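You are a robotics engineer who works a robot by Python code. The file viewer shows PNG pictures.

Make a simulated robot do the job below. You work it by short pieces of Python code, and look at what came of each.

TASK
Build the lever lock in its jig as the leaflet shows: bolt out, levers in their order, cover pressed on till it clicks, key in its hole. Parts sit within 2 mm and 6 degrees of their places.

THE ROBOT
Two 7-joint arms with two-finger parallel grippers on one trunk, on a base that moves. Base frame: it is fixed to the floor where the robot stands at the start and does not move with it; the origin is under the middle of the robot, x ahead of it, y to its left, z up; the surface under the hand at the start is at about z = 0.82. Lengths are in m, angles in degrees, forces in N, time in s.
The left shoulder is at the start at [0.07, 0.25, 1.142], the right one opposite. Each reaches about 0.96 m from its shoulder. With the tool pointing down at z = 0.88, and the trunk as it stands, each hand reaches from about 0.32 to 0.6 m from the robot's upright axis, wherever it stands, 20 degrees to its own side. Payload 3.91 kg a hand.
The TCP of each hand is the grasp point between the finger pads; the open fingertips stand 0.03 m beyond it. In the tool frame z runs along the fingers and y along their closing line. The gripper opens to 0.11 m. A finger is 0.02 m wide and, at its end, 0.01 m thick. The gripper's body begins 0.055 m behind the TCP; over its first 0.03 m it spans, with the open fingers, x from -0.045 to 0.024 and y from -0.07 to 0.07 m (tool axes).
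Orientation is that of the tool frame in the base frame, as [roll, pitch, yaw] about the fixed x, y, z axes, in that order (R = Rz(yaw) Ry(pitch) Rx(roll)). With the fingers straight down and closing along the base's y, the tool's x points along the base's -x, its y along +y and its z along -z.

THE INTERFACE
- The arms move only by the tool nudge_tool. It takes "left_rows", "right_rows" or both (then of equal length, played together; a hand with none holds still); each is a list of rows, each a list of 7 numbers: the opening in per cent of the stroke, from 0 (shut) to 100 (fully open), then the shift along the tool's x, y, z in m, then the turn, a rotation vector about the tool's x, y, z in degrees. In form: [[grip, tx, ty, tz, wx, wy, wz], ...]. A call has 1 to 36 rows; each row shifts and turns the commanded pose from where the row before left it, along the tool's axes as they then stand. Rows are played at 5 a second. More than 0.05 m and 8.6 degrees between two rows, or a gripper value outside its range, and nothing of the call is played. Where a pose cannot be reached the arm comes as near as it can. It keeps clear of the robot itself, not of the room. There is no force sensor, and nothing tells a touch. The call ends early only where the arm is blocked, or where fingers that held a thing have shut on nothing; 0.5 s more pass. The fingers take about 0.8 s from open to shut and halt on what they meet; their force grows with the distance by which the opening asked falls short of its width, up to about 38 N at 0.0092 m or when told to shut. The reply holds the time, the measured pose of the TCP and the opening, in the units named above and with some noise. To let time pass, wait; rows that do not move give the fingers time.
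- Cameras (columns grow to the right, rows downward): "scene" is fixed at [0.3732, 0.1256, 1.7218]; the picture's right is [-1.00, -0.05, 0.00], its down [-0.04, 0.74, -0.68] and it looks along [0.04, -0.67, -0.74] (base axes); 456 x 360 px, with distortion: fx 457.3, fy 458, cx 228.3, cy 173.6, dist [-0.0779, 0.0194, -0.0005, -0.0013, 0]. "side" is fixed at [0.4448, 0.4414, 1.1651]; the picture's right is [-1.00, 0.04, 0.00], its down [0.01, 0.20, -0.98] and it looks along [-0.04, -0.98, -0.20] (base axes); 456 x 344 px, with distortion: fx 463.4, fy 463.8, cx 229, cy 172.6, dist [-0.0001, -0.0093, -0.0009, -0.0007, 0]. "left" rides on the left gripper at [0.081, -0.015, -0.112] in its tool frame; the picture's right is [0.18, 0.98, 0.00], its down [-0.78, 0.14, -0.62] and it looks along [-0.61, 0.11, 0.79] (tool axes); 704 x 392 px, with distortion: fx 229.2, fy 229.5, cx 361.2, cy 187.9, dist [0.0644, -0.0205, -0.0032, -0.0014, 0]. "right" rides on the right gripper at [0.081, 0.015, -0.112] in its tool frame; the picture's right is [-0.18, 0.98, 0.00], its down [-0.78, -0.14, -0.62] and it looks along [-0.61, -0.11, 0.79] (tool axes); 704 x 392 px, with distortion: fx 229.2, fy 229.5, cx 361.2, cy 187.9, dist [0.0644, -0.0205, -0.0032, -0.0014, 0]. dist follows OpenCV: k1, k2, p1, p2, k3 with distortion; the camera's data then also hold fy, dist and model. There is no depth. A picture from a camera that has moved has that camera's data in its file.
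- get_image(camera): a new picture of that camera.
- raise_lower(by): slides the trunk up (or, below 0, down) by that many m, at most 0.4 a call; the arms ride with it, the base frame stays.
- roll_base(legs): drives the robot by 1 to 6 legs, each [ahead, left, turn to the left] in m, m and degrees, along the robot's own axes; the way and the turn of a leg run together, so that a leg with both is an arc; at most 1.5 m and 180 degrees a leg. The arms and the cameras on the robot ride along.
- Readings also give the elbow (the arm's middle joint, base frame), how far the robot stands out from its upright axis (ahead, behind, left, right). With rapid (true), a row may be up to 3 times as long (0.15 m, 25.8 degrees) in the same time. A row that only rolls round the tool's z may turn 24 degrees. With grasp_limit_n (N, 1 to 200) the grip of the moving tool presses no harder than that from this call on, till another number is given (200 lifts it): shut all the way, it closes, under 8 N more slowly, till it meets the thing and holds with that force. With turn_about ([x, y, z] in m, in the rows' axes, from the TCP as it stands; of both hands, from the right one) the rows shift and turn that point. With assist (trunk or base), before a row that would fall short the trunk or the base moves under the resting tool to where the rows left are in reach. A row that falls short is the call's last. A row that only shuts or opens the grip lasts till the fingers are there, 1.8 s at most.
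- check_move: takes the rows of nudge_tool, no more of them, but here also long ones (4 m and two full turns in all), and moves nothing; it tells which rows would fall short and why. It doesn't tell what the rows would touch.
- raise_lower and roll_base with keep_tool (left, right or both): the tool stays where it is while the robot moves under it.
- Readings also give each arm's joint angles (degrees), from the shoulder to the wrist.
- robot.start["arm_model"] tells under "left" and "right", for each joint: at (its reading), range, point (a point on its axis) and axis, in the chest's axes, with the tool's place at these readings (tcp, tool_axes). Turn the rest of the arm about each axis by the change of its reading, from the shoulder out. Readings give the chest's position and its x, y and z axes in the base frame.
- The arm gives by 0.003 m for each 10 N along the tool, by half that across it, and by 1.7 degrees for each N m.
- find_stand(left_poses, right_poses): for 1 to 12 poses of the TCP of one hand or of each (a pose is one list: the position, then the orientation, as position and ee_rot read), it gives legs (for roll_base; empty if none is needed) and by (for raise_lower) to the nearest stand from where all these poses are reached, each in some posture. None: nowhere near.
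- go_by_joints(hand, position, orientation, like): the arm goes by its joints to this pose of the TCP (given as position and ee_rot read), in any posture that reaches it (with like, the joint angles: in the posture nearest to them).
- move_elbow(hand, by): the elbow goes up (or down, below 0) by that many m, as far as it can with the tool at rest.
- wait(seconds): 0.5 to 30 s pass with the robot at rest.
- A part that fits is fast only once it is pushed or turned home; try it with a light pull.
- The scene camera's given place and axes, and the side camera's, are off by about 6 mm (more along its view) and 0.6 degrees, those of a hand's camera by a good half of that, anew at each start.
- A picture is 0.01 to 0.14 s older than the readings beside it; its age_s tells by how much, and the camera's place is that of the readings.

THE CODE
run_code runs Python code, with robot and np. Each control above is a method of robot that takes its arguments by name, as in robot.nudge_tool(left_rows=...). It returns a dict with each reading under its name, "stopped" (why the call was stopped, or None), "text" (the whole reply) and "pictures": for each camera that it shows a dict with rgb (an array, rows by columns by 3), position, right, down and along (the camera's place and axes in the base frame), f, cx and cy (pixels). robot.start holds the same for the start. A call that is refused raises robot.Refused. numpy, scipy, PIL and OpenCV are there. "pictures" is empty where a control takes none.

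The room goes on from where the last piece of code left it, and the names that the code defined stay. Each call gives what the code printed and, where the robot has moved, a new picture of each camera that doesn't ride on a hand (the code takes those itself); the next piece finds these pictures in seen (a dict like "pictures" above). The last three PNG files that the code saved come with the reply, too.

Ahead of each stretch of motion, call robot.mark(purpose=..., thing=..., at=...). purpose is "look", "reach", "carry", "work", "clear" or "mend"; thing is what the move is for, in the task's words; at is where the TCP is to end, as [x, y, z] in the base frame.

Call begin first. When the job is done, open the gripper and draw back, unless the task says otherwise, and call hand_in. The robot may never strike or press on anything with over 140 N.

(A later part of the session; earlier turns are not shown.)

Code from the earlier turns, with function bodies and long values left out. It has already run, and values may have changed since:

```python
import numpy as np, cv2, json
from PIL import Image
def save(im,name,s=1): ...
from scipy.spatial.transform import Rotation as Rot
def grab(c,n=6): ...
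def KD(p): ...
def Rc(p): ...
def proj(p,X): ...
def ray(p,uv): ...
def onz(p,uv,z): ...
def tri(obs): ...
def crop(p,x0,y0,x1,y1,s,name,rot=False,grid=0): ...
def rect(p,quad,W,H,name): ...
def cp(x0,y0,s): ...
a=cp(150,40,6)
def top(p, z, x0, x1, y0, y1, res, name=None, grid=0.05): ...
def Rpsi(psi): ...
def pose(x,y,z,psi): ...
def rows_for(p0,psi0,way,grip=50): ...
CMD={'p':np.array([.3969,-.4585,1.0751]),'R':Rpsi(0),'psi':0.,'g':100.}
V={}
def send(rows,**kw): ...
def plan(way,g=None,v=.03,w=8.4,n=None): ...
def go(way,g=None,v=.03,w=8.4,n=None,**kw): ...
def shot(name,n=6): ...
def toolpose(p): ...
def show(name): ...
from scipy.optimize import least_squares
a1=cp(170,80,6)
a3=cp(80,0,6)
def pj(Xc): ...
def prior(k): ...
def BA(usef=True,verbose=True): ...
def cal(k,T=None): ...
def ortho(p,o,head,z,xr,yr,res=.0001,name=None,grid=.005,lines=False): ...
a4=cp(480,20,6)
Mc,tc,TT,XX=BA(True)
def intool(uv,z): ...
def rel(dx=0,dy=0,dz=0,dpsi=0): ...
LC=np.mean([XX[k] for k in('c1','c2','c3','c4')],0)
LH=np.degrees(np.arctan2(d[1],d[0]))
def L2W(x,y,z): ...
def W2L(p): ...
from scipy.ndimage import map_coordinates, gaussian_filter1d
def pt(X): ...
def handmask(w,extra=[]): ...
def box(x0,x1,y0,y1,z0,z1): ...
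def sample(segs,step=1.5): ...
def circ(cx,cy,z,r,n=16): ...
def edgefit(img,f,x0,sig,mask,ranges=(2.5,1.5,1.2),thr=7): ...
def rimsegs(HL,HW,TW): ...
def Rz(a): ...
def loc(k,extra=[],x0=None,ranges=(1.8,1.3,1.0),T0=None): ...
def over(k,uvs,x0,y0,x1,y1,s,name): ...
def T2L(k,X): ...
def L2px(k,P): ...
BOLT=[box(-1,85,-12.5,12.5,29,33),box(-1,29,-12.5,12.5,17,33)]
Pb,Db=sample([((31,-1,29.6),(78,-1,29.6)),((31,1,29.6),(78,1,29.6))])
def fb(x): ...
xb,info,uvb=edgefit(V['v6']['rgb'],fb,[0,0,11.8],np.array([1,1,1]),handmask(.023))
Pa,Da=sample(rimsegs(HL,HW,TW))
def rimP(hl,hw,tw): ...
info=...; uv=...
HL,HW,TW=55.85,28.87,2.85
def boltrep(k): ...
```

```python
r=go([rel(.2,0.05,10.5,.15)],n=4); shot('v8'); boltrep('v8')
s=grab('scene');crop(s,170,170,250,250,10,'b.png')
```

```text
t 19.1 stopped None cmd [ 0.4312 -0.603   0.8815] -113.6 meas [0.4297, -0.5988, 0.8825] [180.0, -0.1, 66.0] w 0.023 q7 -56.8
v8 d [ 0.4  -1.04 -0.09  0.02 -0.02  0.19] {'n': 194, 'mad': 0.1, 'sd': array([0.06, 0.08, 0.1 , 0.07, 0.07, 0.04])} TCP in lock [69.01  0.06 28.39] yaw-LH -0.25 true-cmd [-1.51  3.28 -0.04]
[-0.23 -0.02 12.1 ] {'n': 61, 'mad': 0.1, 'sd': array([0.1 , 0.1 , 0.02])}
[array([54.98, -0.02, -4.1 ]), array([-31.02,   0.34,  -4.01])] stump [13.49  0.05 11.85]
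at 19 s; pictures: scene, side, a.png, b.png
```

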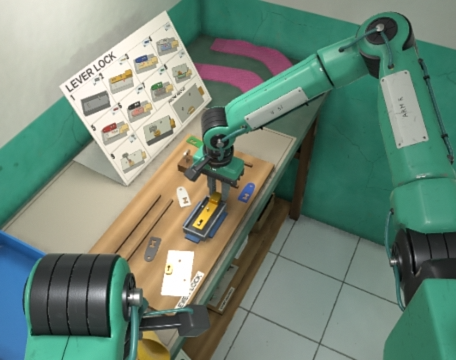

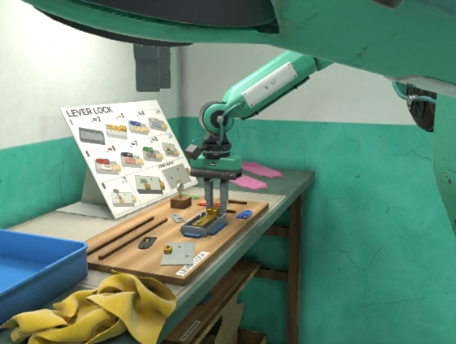

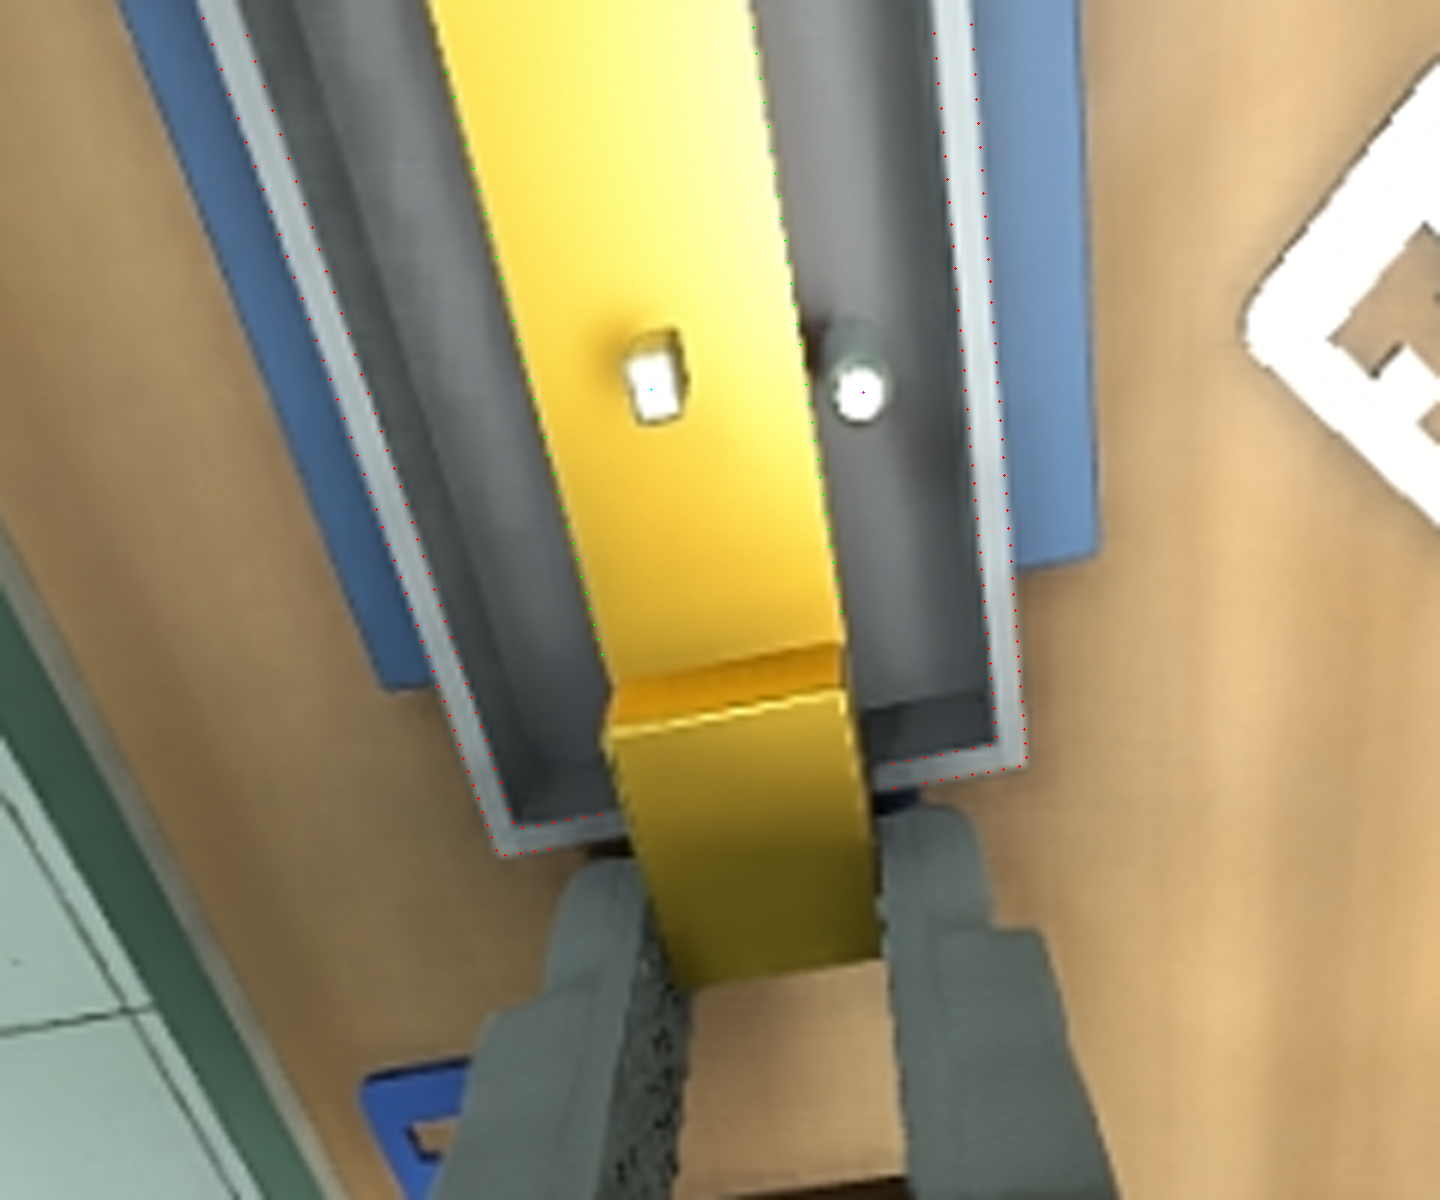

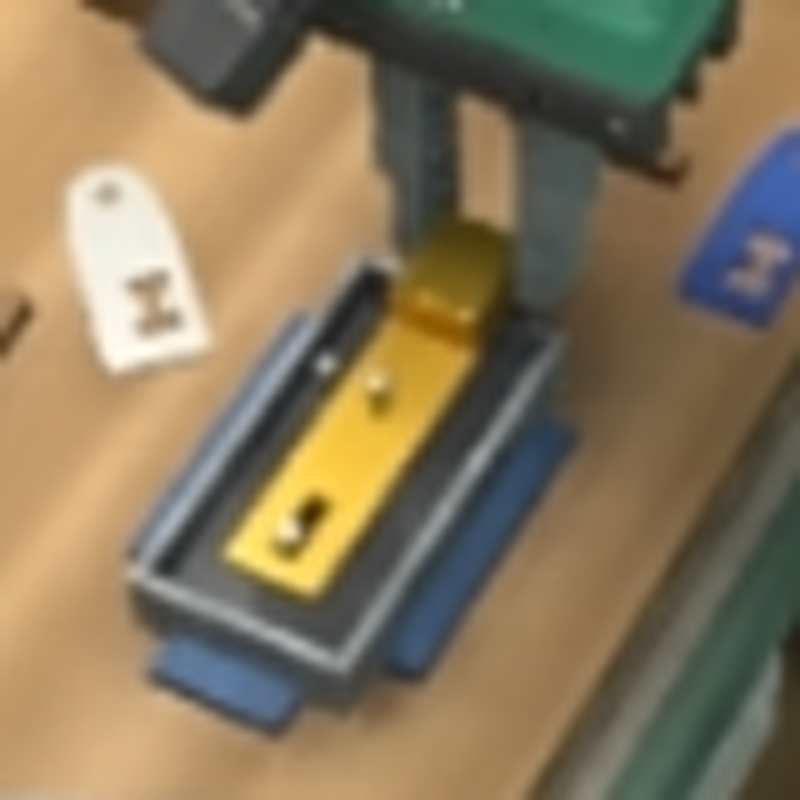

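```python
r=go([rel(-1.1,0,8),rel(-1.1,0,12.9)],n=4); shot('v9'); boltrep('v9')
```

```text
t 20.3 stopped None cmd [ 0.4308 -0.604   0.8686] -113.6 meas [0.43, -0.6011, 0.8696] [180.0, -0.1, 66.1] w 0.023 q7 -56.6
v9 d [-0.2   0.32  0.12  0.05 -0.05  0.19] {'n': 176, 'mad': 0.1, 'sd': array([0.06, 0.09, 0.1 , 0.09, 0.1 , 0.04])} TCP in lock [70.28  0.46 16.23] yaw-LH -0.18 true-cmd [-1.2   2.96  0.71]
[-0.24 -0.   12.09] {'n': 61, 'mad': 0.1, 'sd': array([0.1 , 0.1 , 0.02])}
[array([ 56.23,   0.29, -16.25]), array([-29.77,   0.56, -16.12])] stump [14.76  0.35 -0.28]
at 20 s; pictures: scene, side, a.png
```

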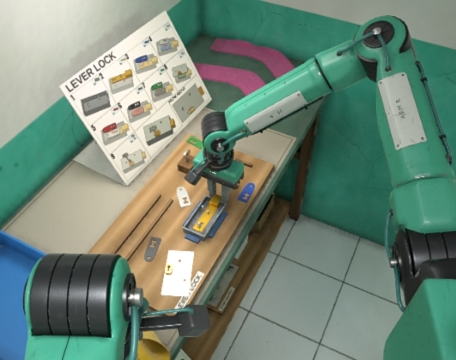

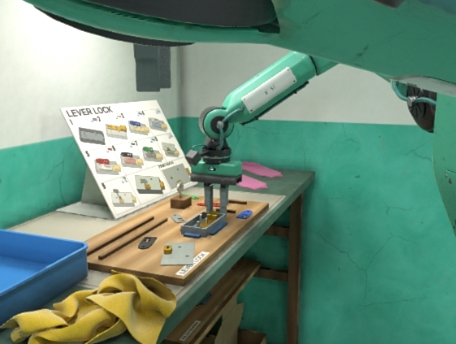

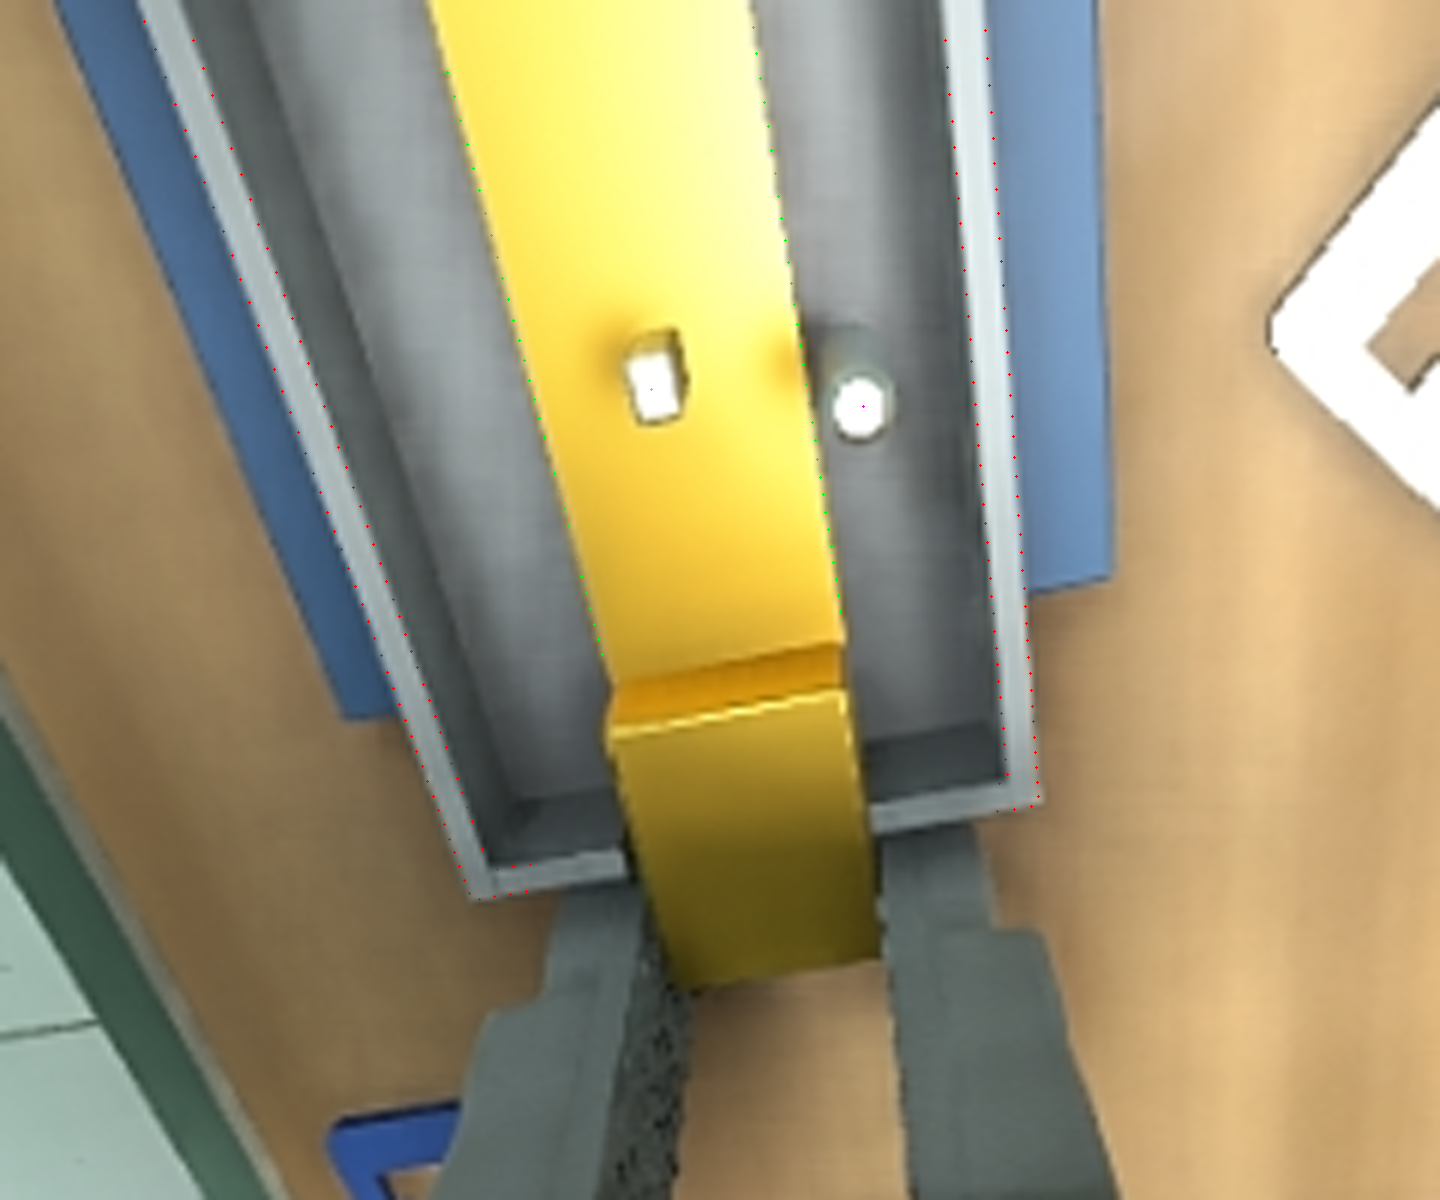

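```python
ims=[ortho(cal(k),XX['blueh'],67.3,z,(-.015,.06),(-.036,.02),res=.00012) for k in('v0','v1','v3','v4') for z in(.8365,)]
Image.fromarray(np.vstack([np.hstack(ims[:2]),np.hstack(ims[2:])])).save('a.png')
X,e=tri([(cal('v4'),a4(1127,153)),(cal('v1'),a1(395,420)),(cal('v0'),a(453,317))]);print(X,e,Rz(67.3).T@(X-XX['blueh']))
X,e=tri([(cal('v3'),a3(632,824)),(cal('v1'),a1(438,396)),(cal('v0'),a(496,310))]);print(X,e,Rz(67.3).T@(X-XX['blueh']))
```

```text
[ 0.38228922 -0.64689784  0.84135692] [array([-0.6,  0.4]), array([-0. ,  0.4]), array([-0. , -0.4])] [ 0.01658631 -0.02721333  0.00483342]
[ 0.38461109 -0.64066813  0.83383891] [array([0.1, 0.6]), array([ 0.1, -0.3]), array([0.3, 0.3])] [ 0.02322949 -0.02695126 -0.0026846 ]
at 20 s; pictures: a.png
```

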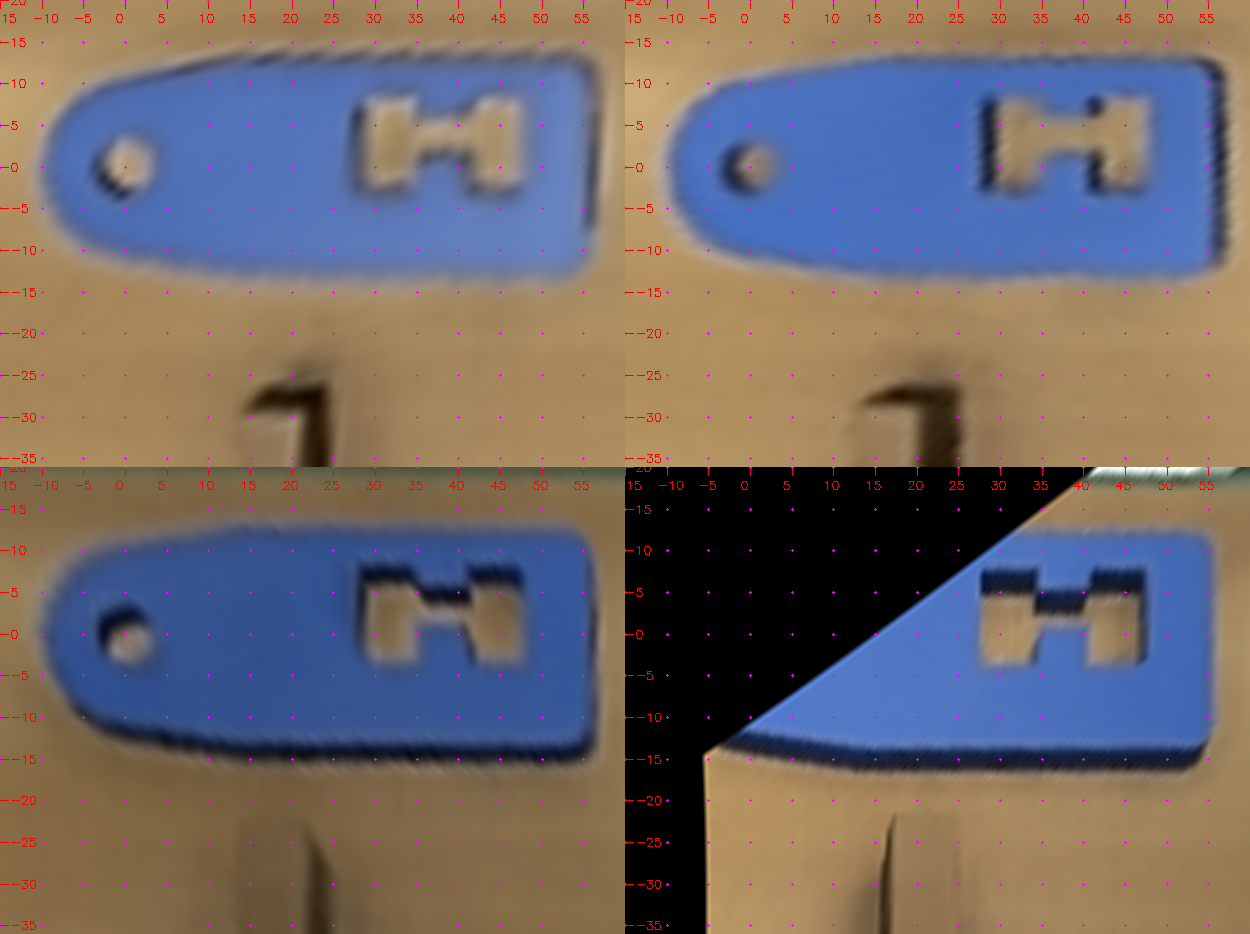

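```python
OFF=np.array([-.0013,.003,0])
robot.mark(purpose='clear',thing='bolt',at=(CMD['p']+OFF+[0,0,.024]).round(4).tolist())
p=CMD['p'].copy();CMD['g']=29.
rows=[[29,0,0,0,0,0,0]]+plan([(p[0],p[1],.893,CMD['psi'])],n=2)
send(rows)
robot.mark(purpose='reach',thing='blue lever',at=[.3605,-.6265,.8645])
t=np.array([.3605,-.6265,.878])-OFF
r=go([(t[0]+.012,t[1]+.004,.892,-112.7),(*t,-112.7)],v=.025); shot('b0')
def levsegs():
    S=[((15,-13,0),(53,-13,0)),((15,13,0),(53,13,0)),((56,-10,0),(56,10,0)),((28,-2,0),(28,7,0)),((47.8,-2,0),(47.8,7,0)),((41.2,-3,0),(47.6,-3,0)),((28.2,-3,0),(34.4,-3,0))]
    P,D=sample(S);P2,D2=circ(0,0,0,3.15,20);P3,D3=circ(0,0,0,10,48);m=P3[:,0]<-9
    return np.r_[P,P2,P3[m]],np.r_[D,D2,D3[m]]
PL,DL=levsegs()
def levT(x,P): # x: hole x,y,z in tool (mm), yaw of lever axis in tool, pitch, roll
    R=Rz(x[3])@np.diag([1,-1,-1])@Rot.from_euler('yx',x[4:6],degrees=True).as_matrix()
    return (np.atleast_2d(P)@R.T+x[:3])/1e3
def levfit(k,x0,sig=(2,2,1,2,.05,.05),ranges=(3,2,1.2,1.0),w=None):
    x,info,uv=edgefit(V[k]['rgb'],lambda x:(levT(x,PL),levT(x,PL+.1*DL)),x0,np.array(sig),handmask(w or V[k]['log']['right_width']),ranges)
    print(k,'lever',x.round(2),info,'grasp pt',(levT(x,[27,0,0])[0]*1e3).round(2));return x,uv
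def levguess(k,hole,head):
    t,R=TT.get(k) or prior(k); h=R.T@(np.array(hole)-t)*1e3; M=R.T@Rz(head)
    yaw=np.degrees(np.arctan2(M[1,0],M[0,0])); E=Rot.from_matrix((Rz(yaw)@np.diag([1,-1,-1])).T@M).as_rotvec(degrees=True)
    return np.r_[h,yaw,E[1],E[0]]
g=levguess('b0',XX['blueh'],67.3);print(g.round(2));x,uv=levfit('b0',g)
over('b0',[uv],270,60,450,210,8,'a.png');save(V['b0']['rgb'],'b.png',2)
```

```text
t 21.7 stopped None cmd [ 0.4308 -0.604   0.893 ] -113.6 meas [0.4306, -0.5995, 0.8938] [-179.9, -0.1, 66.1] w 0.0321 q7 -57.5
t 23.1 stopped None cmd [ 0.3618 -0.6295  0.878 ] -112.7 meas [0.3617, -0.6262, 0.8786] [-179.9, -0.3, 67.2] w 0.0321 q7 -65.5
[-27.54  -0.26  41.43  -0.02   0.18  -0.13]
b0 lever [-26.8    0.07  39.74   0.14   0.2   -0.13] {'n': 103, 'mad': 0.11, 'sd': array([0.12, 0.08, 0.22, 0.13, 0.06, 0.05])} grasp pt [ 0.2   0.14 39.84]
at 23 s; pictures: scene, side, a.png, b.png
```

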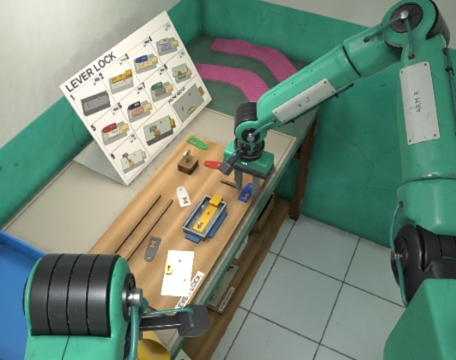

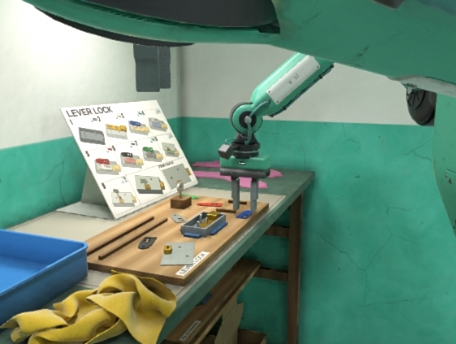

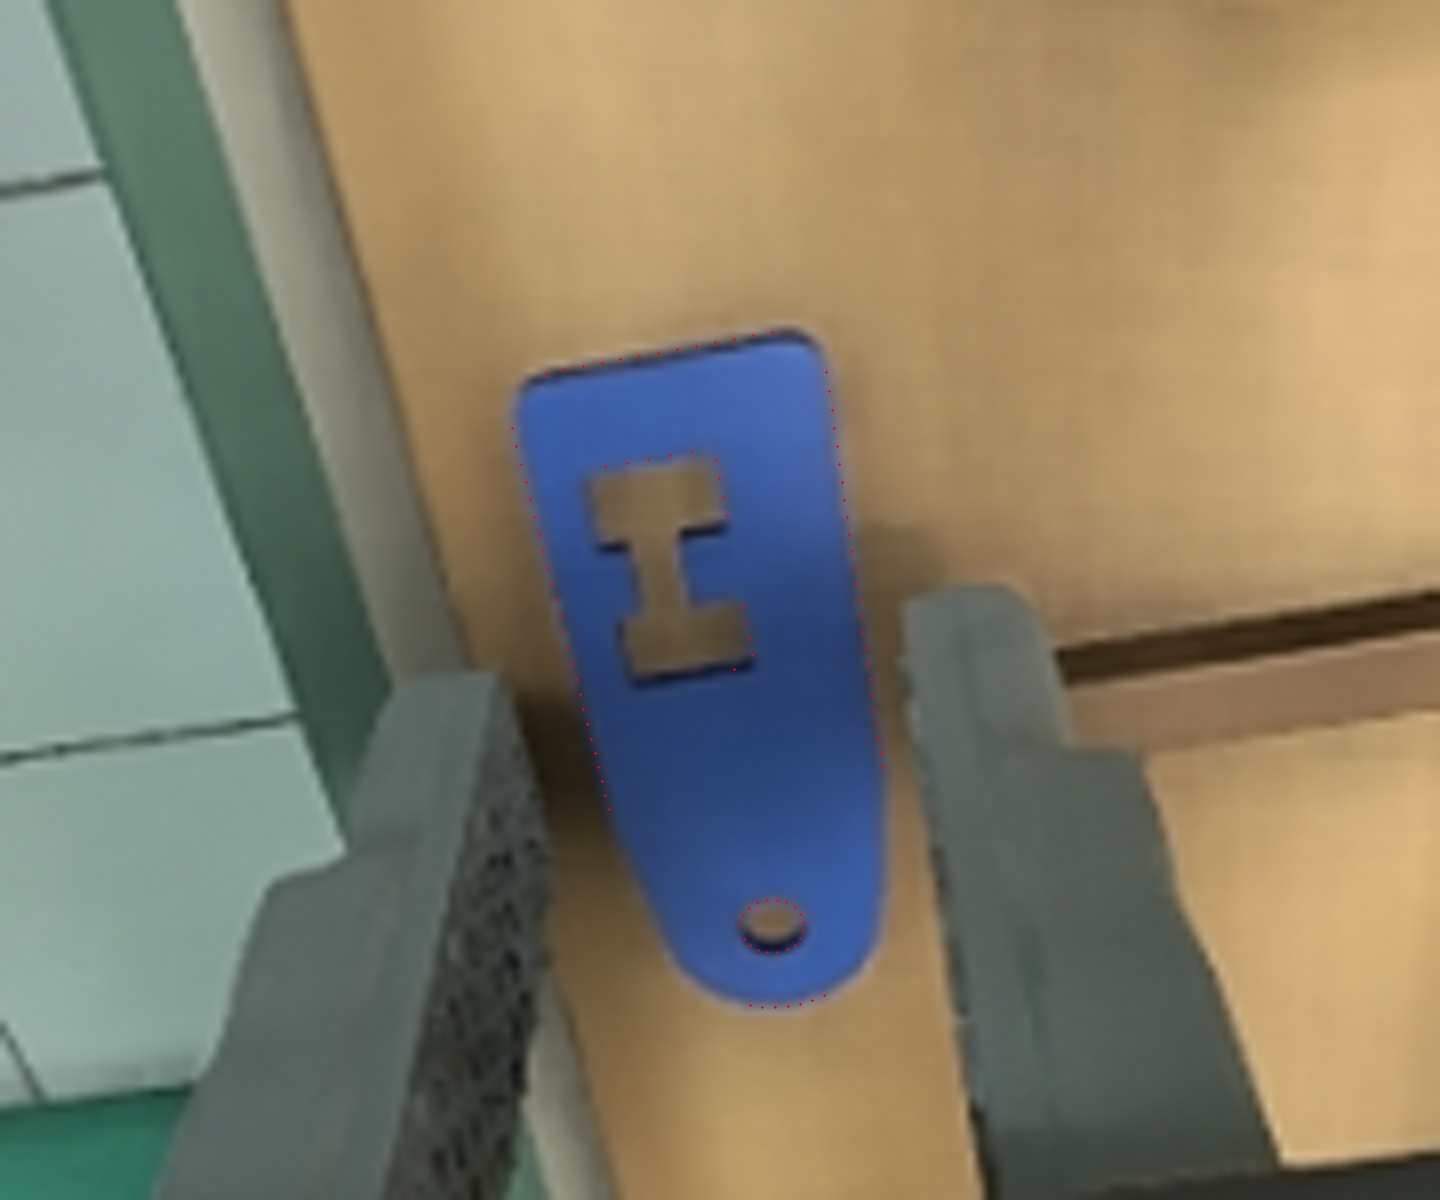

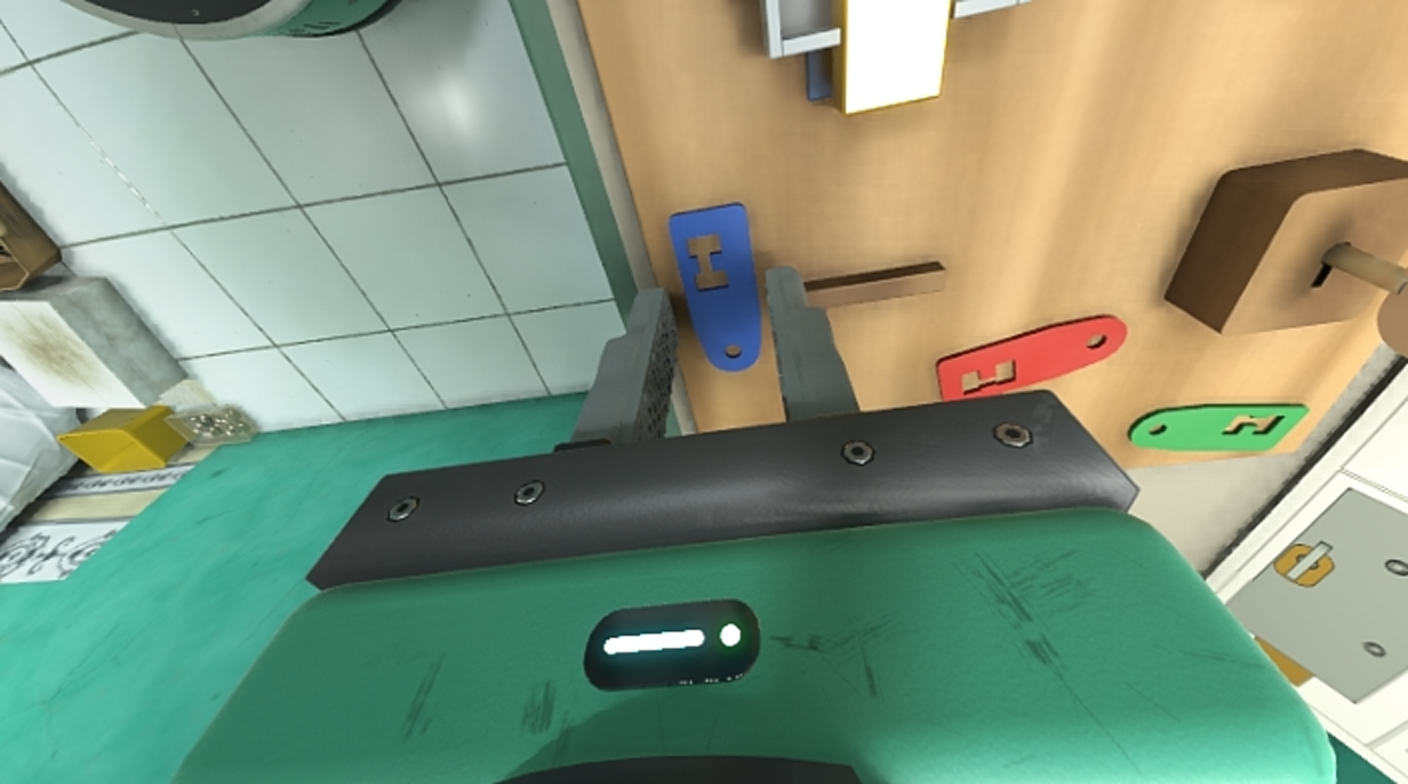

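```python
def levmodel():
    S=[(((15,-13,0),(53,-13,0)),(0,-1)),(((15,13,0),(53,13,0)),(0,1)),(((56,-10,0),(56,10,0)),(1,0)),(((28,-2,0),(28,7,0)),(1,0)),(((47.8,-2,0),(47.8,7,0)),(-1,0)),(((41.2,-3,0),(47.6,-3,0)),(0,1)),(((28.2,-3,0),(34.4,-3,0)),(0,1))]
    P=[];D=[];N=[]
    for s,n in S:
        p,d=sample([s]);P+=list(p);D+=list(d);N+=[[*n,0]]*len(p)
    p,d=circ(0,0,0,3.15,20);P+=list(p);D+=list(d);N+=list(-p/3.15)
    p,d=circ(0,0,0,10,48);m=p[:,0]<-9;P+=list(p[m]);D+=list(d[m]);N+=list(p[m]/10)
    return np.array(P),np.array(D),np.array(N,float)
PL,DL,NL=levmodel()
def levfit(k,x0,sig=(2,2,1,2,.05,.05),ranges=(3,2,1.2,1.0),w=None,th=2.4,img=None,sel=None):
    A=levT(x0,PL);vis=((levT(x0,PL+NL)-A)*(tc-A)).sum(1)>0
    P=PL.copy();P[vis,2]=-th;D=DL
    if sel is not None: m=sel(PL,vis);P=P[m];D=D[m]
    x,info,uv=edgefit(V[k]['rgb'] if img is None else img,lambda x:(levT(x,P),levT(x,P+.1*D)),x0,np.array(sig),handmask(w or V[k]['log']['right_width']),ranges)
    print(k,'lever',x.round(2),info,'grasp pt',(levT(x,[27,0,0])[0]*1e3).round(2));return x,uv
x,uv=levfit('b0',g)
r=go([rel(0,-.7,6),rel(0,-.5,14.5)],n=4); shot('b1')
g=x+[0,.5,-14,0,0,0];x,uv=levfit('b1',g)
over('b1',[uv],270,60,450,210,8,'a.png')
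```

```text
b0 lever [-27.81  -0.04  41.13   0.1    0.17  -0.13] {'n': 107, 'mad': 0.1, 'sd': array([0.1 , 0.08, 0.2 , 0.12, 0.05, 0.05])} grasp pt [-0.81  0.01 41.21]
t 24.2 stopped None cmd [ 0.3613 -0.6293  0.8635] -112.7 meas [0.3582, -0.6265, 0.8635] [180.0, -0.2, 67.1] w 0.032 q7 -64.5
b1 lever [-26.98   1.48  28.     0.06   0.16  -0.13] {'n': 95, 'mad': 0.1, 'sd': array([0.1 , 0.08, 0.19, 0.12, 0.05, 0.05])} grasp pt [ 0.02  1.5  28.07]
at 24 s; pictures: scene, side, a.png
```

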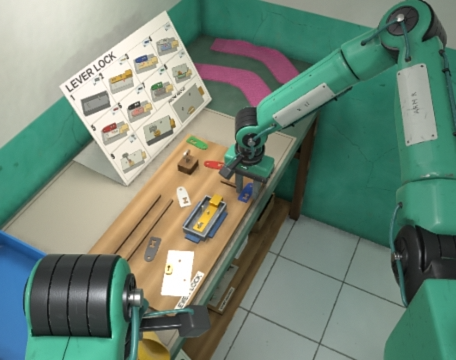

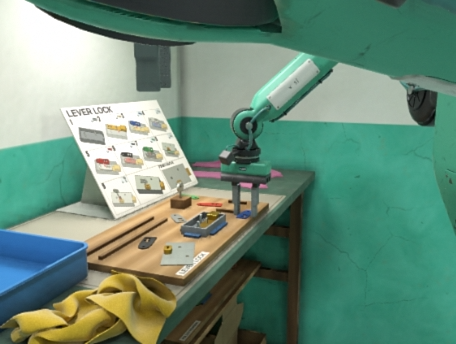

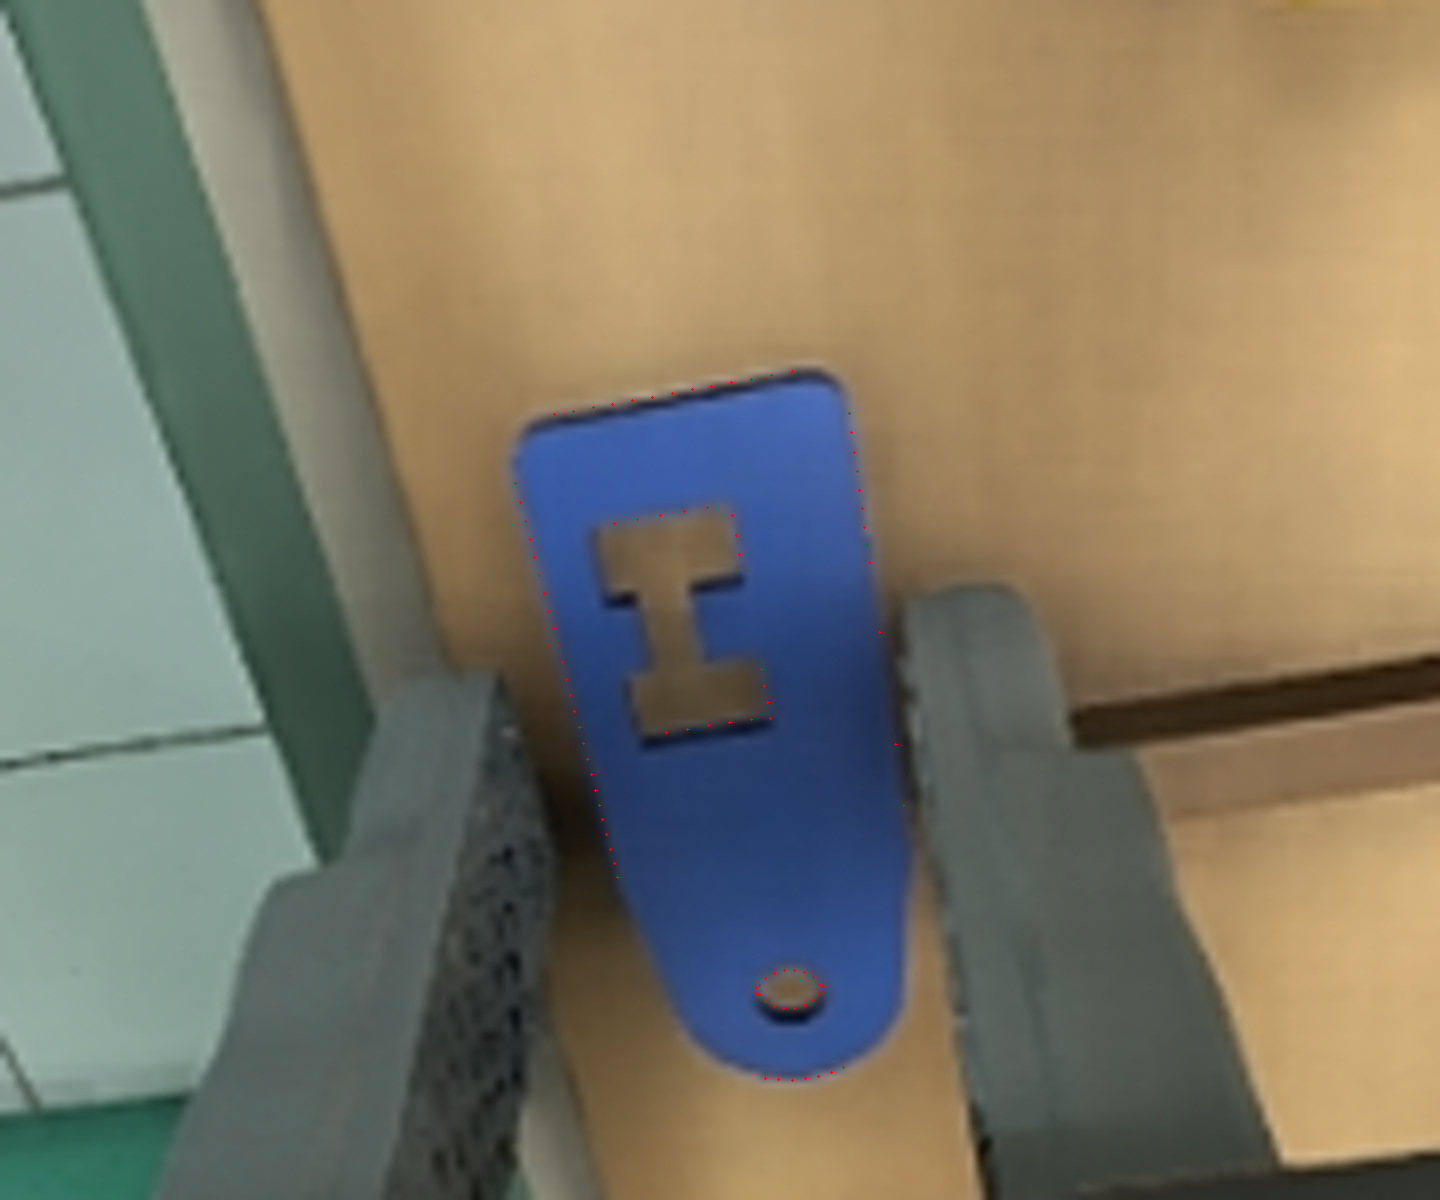

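```python
r=send([[26,0,.5,-.0,0,0,0][:1]+[0,.0005,-.0008,0,0,0],[0,0,0,0,0,0,0]],grasp_limit_n=22); shot('b2')
x,uv=levfit('b2',[-27,0,28,0,.16,-.13]); xh=x
over('b2',[uv],270,60,450,210,8,'a.png')
```

```text
t 25.4 stopped None cmd [ 0.3618 -0.6295  0.8643] -112.7 meas [0.3598, -0.6256, 0.8642] [-179.8, -0.1, 67.0] w 0.0255 q7 -64.5
b2 lever [-26.98  -0.17  28.11  -0.07   0.15  -0.13] {'n': 75, 'mad': 0.1, 'sd': array([0.1 , 0.09, 0.19, 0.12, 0.05, 0.05])} grasp pt [ 0.02 -0.2  28.19]
at 25 s; pictures: scene, side, a.png
```

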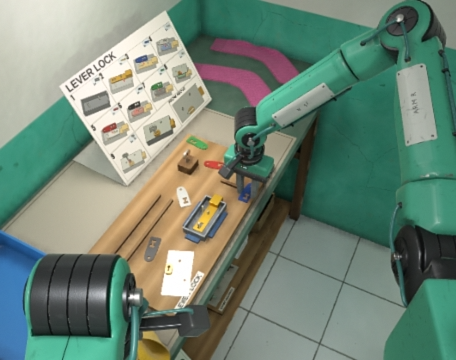

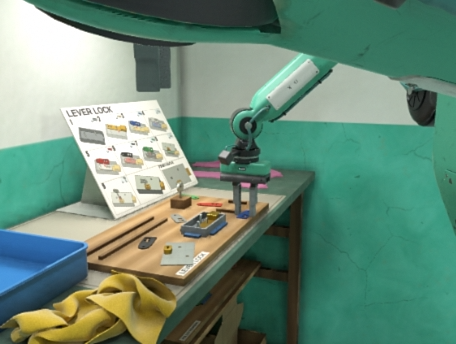

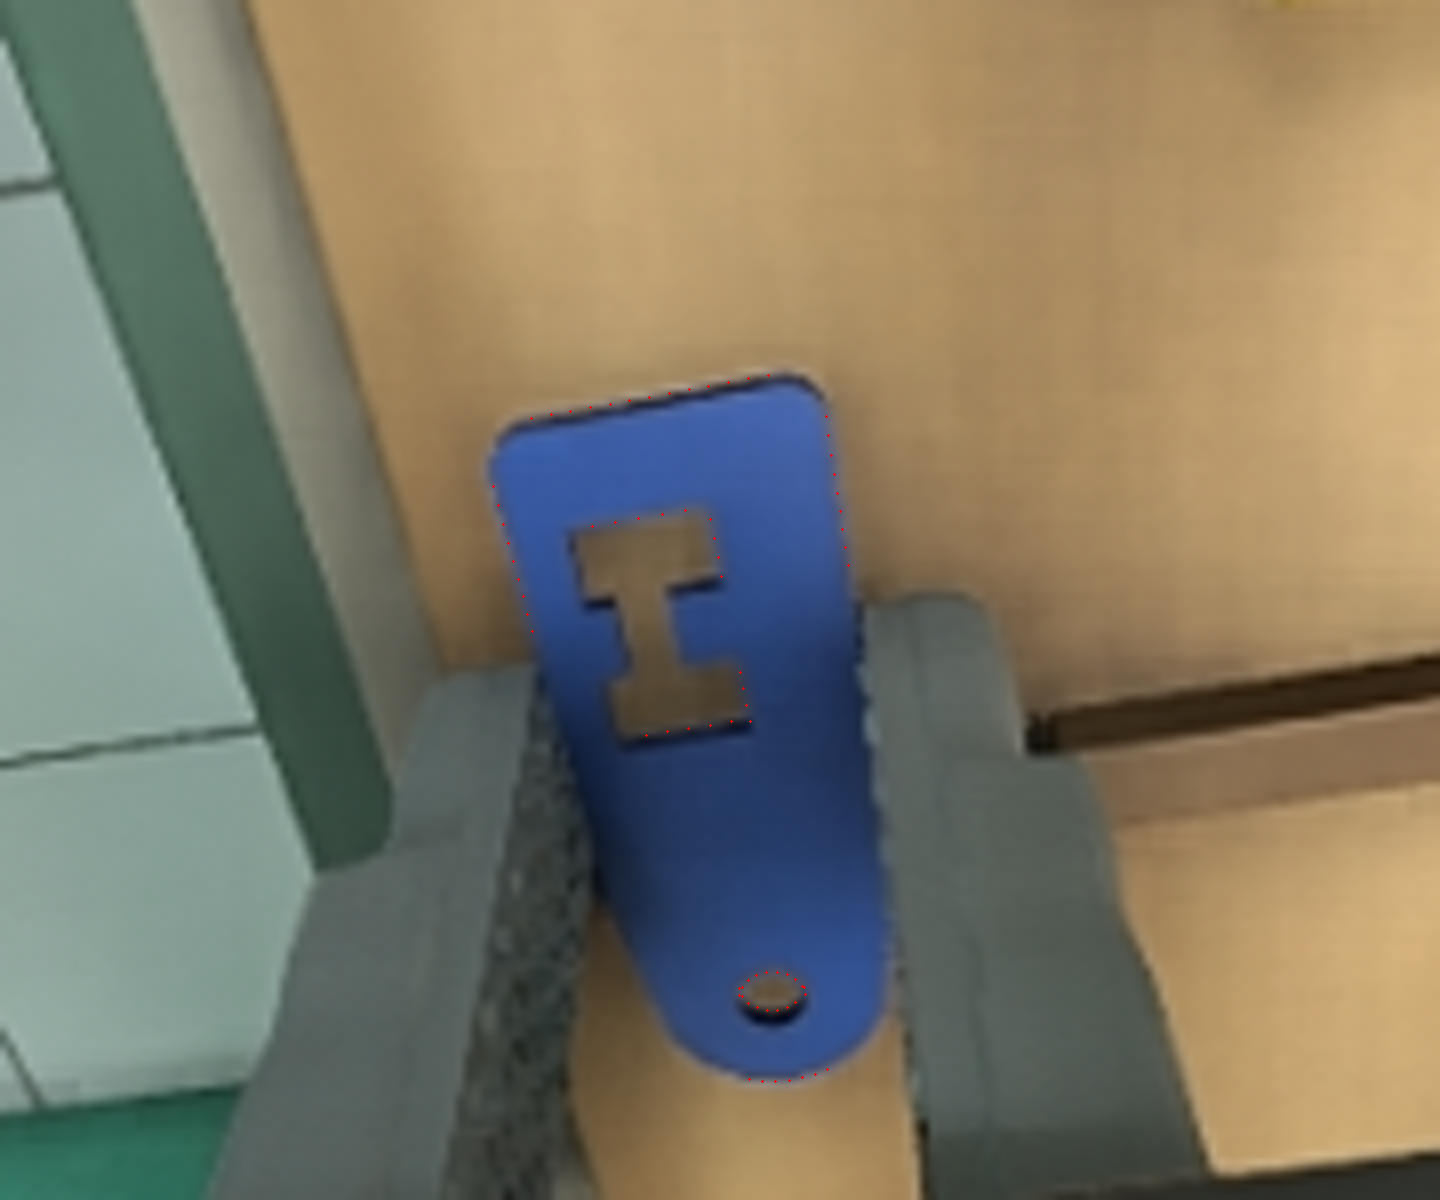

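```python
PIV=np.array([-29.8,0.]);ZR=LC[2]
def levbox(x): return [levT(x,box(-11,57,-13.5,13.5,-2.5,0)*1e3)]
def levrep(k,xh,name='a.png',refit=True):
    ex=levbox(xh); t,R=prior(k)
    ex.append((LC+box(41,72,-12.5,12.5,-2,0)@Rz(LH).T-t)@R)
    uv=loc(k,ex)
    x,uv2=levfit(k,xh,sig=(.5,.5,.2,.5,.3,.05),ranges=(1.2,1.0))
    for nm,xx in(('held',xh),('refit',x)): print(nm,'hole',T2L(k,levT(xx,[0,0,-2.4])[0]*1e3).round(2),'pocket',T2L(k,levT(xx,[44.5,0,-2.4])[0]*1e3).round(2))
    over(k,[uv,pt(levT(xh,PL)),L2px(k,[W2L(XX['post']),W2L(XX['pivot']),[14.76,.35,-.3]])],260,20,460,210,7,name)
    return T2L(k,levT(xh,[0,0,-2.4])[0]*1e3),T2L(k,levT(xh,[44.5,0,-2.4])[0]*1e3)
def carry(name,xh,psi,zend,zh=.893):
    robot.mark(purpose='carry',thing=name,at=L2W(PIV[0]+abs(xh[0]),0,zend).round(4).tolist())
    t=L2W(PIV[0]+abs(xh[0]),0,zh)-OFF;p=CMD['p'];p0=CMD['psi'];d=psi-p0
    q1=p+(t-p)*.12;q2=p+(t-p)*.93
    return go([(p[0],p[1],p[2]+.018,p0),(q1[0],q1[1],.902,p0+d*.15),(q2[0],q2[1],.905,p0+d*.93),(*t,psi)],v=.022)
r=carry('blue lever',xh,LH-180,.870); shot('b3'); h,pk=levrep('b3',xh)
```

```text
t 30.7 stopped None cmd [ 0.4596 -0.5368  0.893 ] -293.48 meas [0.4592, -0.5326, 0.8932] [179.7, 0.1, -113.6] w 0.0255 q7 118.9
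b3 d [-0.84  0.76 -0.07  0.59 -0.    0.32] {'n': 170, 'mad': 0.1, 'sd': array([0.06, 0.09, 0.09, 0.11, 0.07, 0.06])} TCP in lock [-4.46 -0.83 40.  ] yaw-LH 0.25 true-cmd [-1.41  4.84  0.07]
b3 lever [-26.95  -0.02  28.11  -0.25  -0.02  -0.13] {'n': 61, 'mad': 0.12, 'sd': array([0.11, 0.1 , 0.16, 0.14, 0.23, 0.05])} grasp pt [ 0.05 -0.13 28.1 ]
held hole [-31.83  -1.09   9.83] pocket [12.66 -0.84  9.15]
refit hole [-31.8   -1.24   9.84] pocket [12.7  -0.85  9.29]
at 31 s; pictures: scene, side, a.png
```

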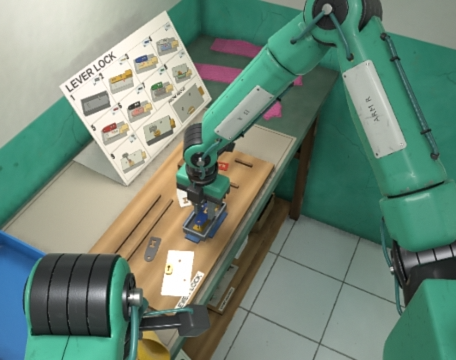

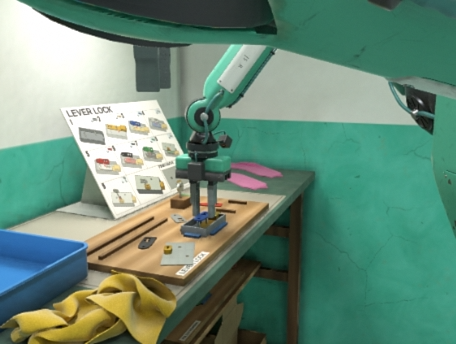

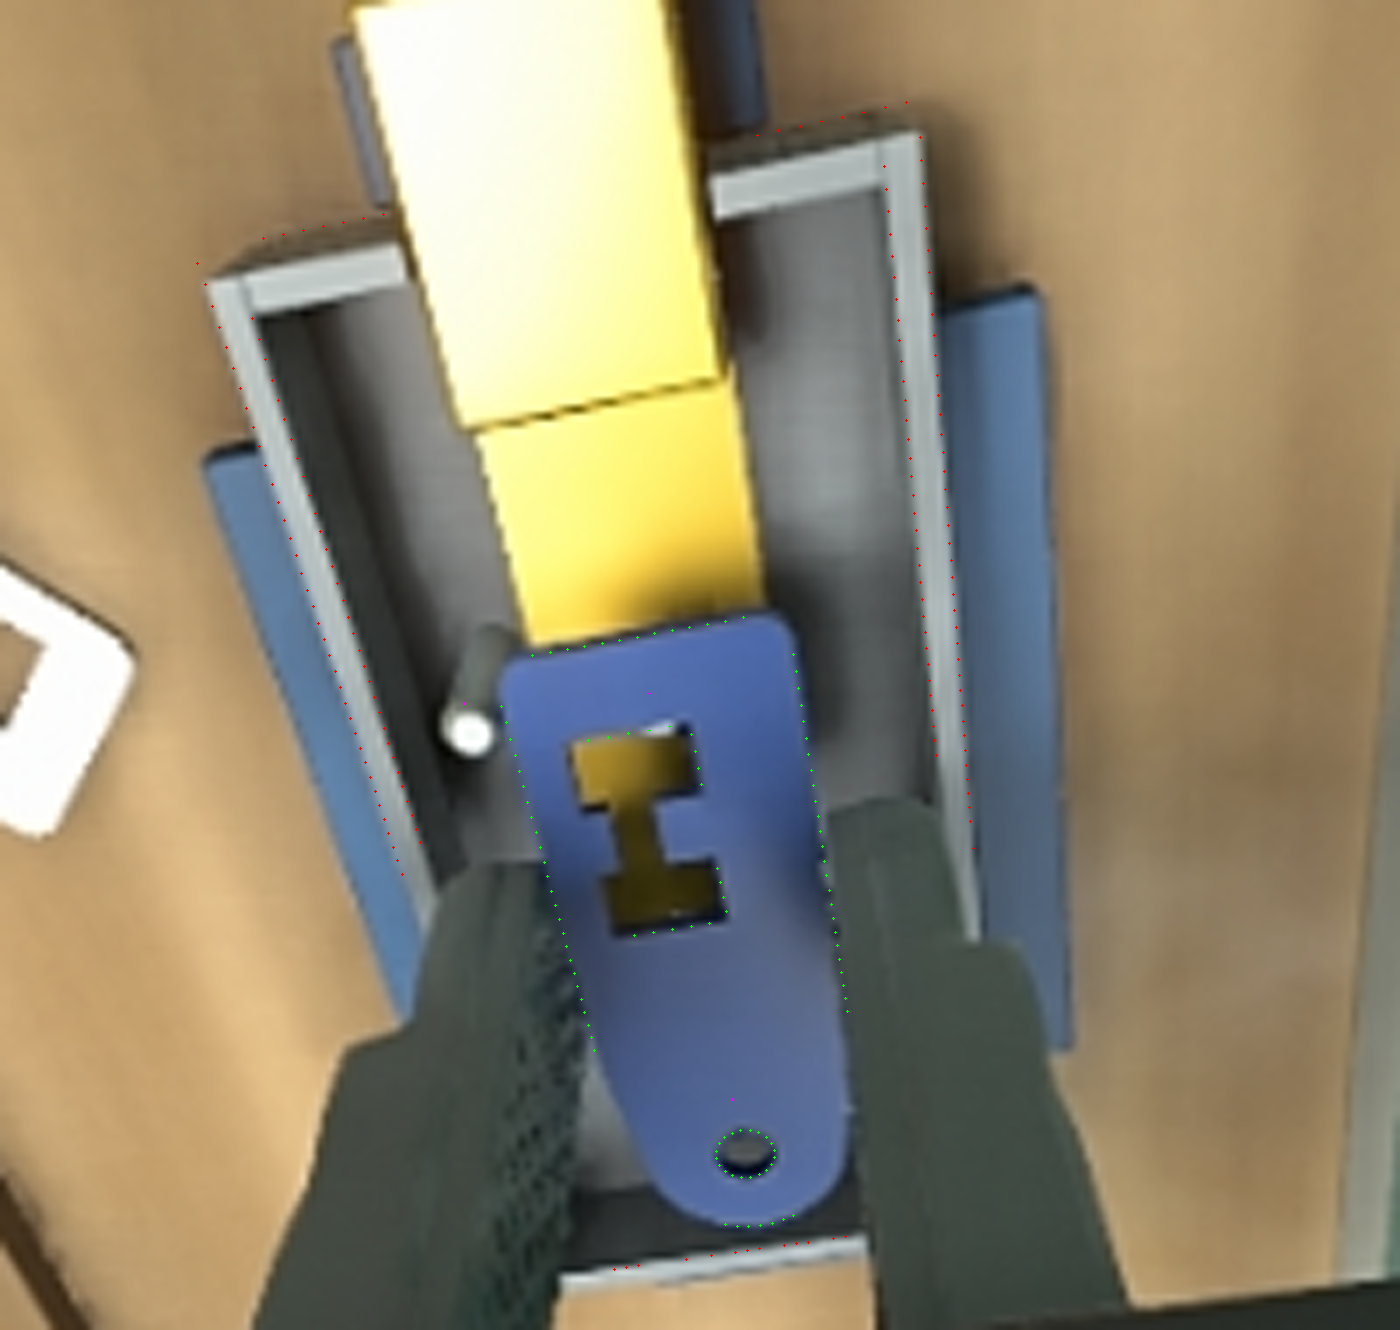

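```python
_loc=loc
def loc(k,extra=[],**kw):
    t0,R_=prior(k);I=V[k]['rgb'].astype('f4').min(2);m=handmask(V[k]['log']['right_width'],extra)
    P,D=sample(rimsegs(HL,HW,TW));ax=(abs(D[:,0])>.5).astype(int);i=np.arange(len(P))
    outer=abs(P[i,ax])>np.array([HL,HW])[ax]-1;N=np.zeros_like(P);N[i,ax]=np.sign(P[i,ax])*np.where(outer,1,-1)
    best=(-1e9,)
    for dx in np.arange(-4,4.1,.5):
        for dy in np.arange(-4,4.1,.5):
            t=t0+[dx/1e3,dy/1e3,0];v=[]
            for s in(-.7,.7):
                u=pt((LC+(P+s*N)@Rz(LH).T/1e3-t)@R_);v.append(map_coordinates(I,[u[:,1],u[:,0]],order=1))
            ui=np.clip(u.round().astype(int),0,[703,391]);ok=(m[ui[:,1],ui[:,0]]==0)&(u[:,1]>3)
            sc=np.clip(v[0]-v[1],-50,50)[ok].sum()
            if sc>best[0]: best=(sc,t,dx,dy)
    print('coarse',best[2:]);return _loc(k,extra,ranges=(1.3,1,1),T0=(best[1],R_))
h,pk=levrep('b3',xh)
```

```text
coarse (np.float64(-1.5), np.float64(-0.5))
b3 d [-0.09 -0.24 -0.35  0.08  0.01  0.22] {'n': 193, 'mad': 0.1, 'sd': array([0.06, 0.06, 0.08, 0.08, 0.07, 0.05])} TCP in lock [-2.79 -0.93 39.72] yaw-LH 0.15 true-cmd [-2.17  3.34 -0.21]
b3 lever [-26.95  -0.02  28.11  -0.25  -0.02  -0.13] {'n': 61, 'mad': 0.12, 'sd': array([0.11, 0.1 , 0.16, 0.14, 0.23, 0.05])} grasp pt [ 0.05 -0.13 28.1 ]
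held hole [-29.91  -1.03   9.33] pocket [14.59 -0.86  9.01]
refit hole [-29.87  -1.18   9.34] pocket [14.63 -0.87  9.15]
at 31 s; pictures: a.png
```

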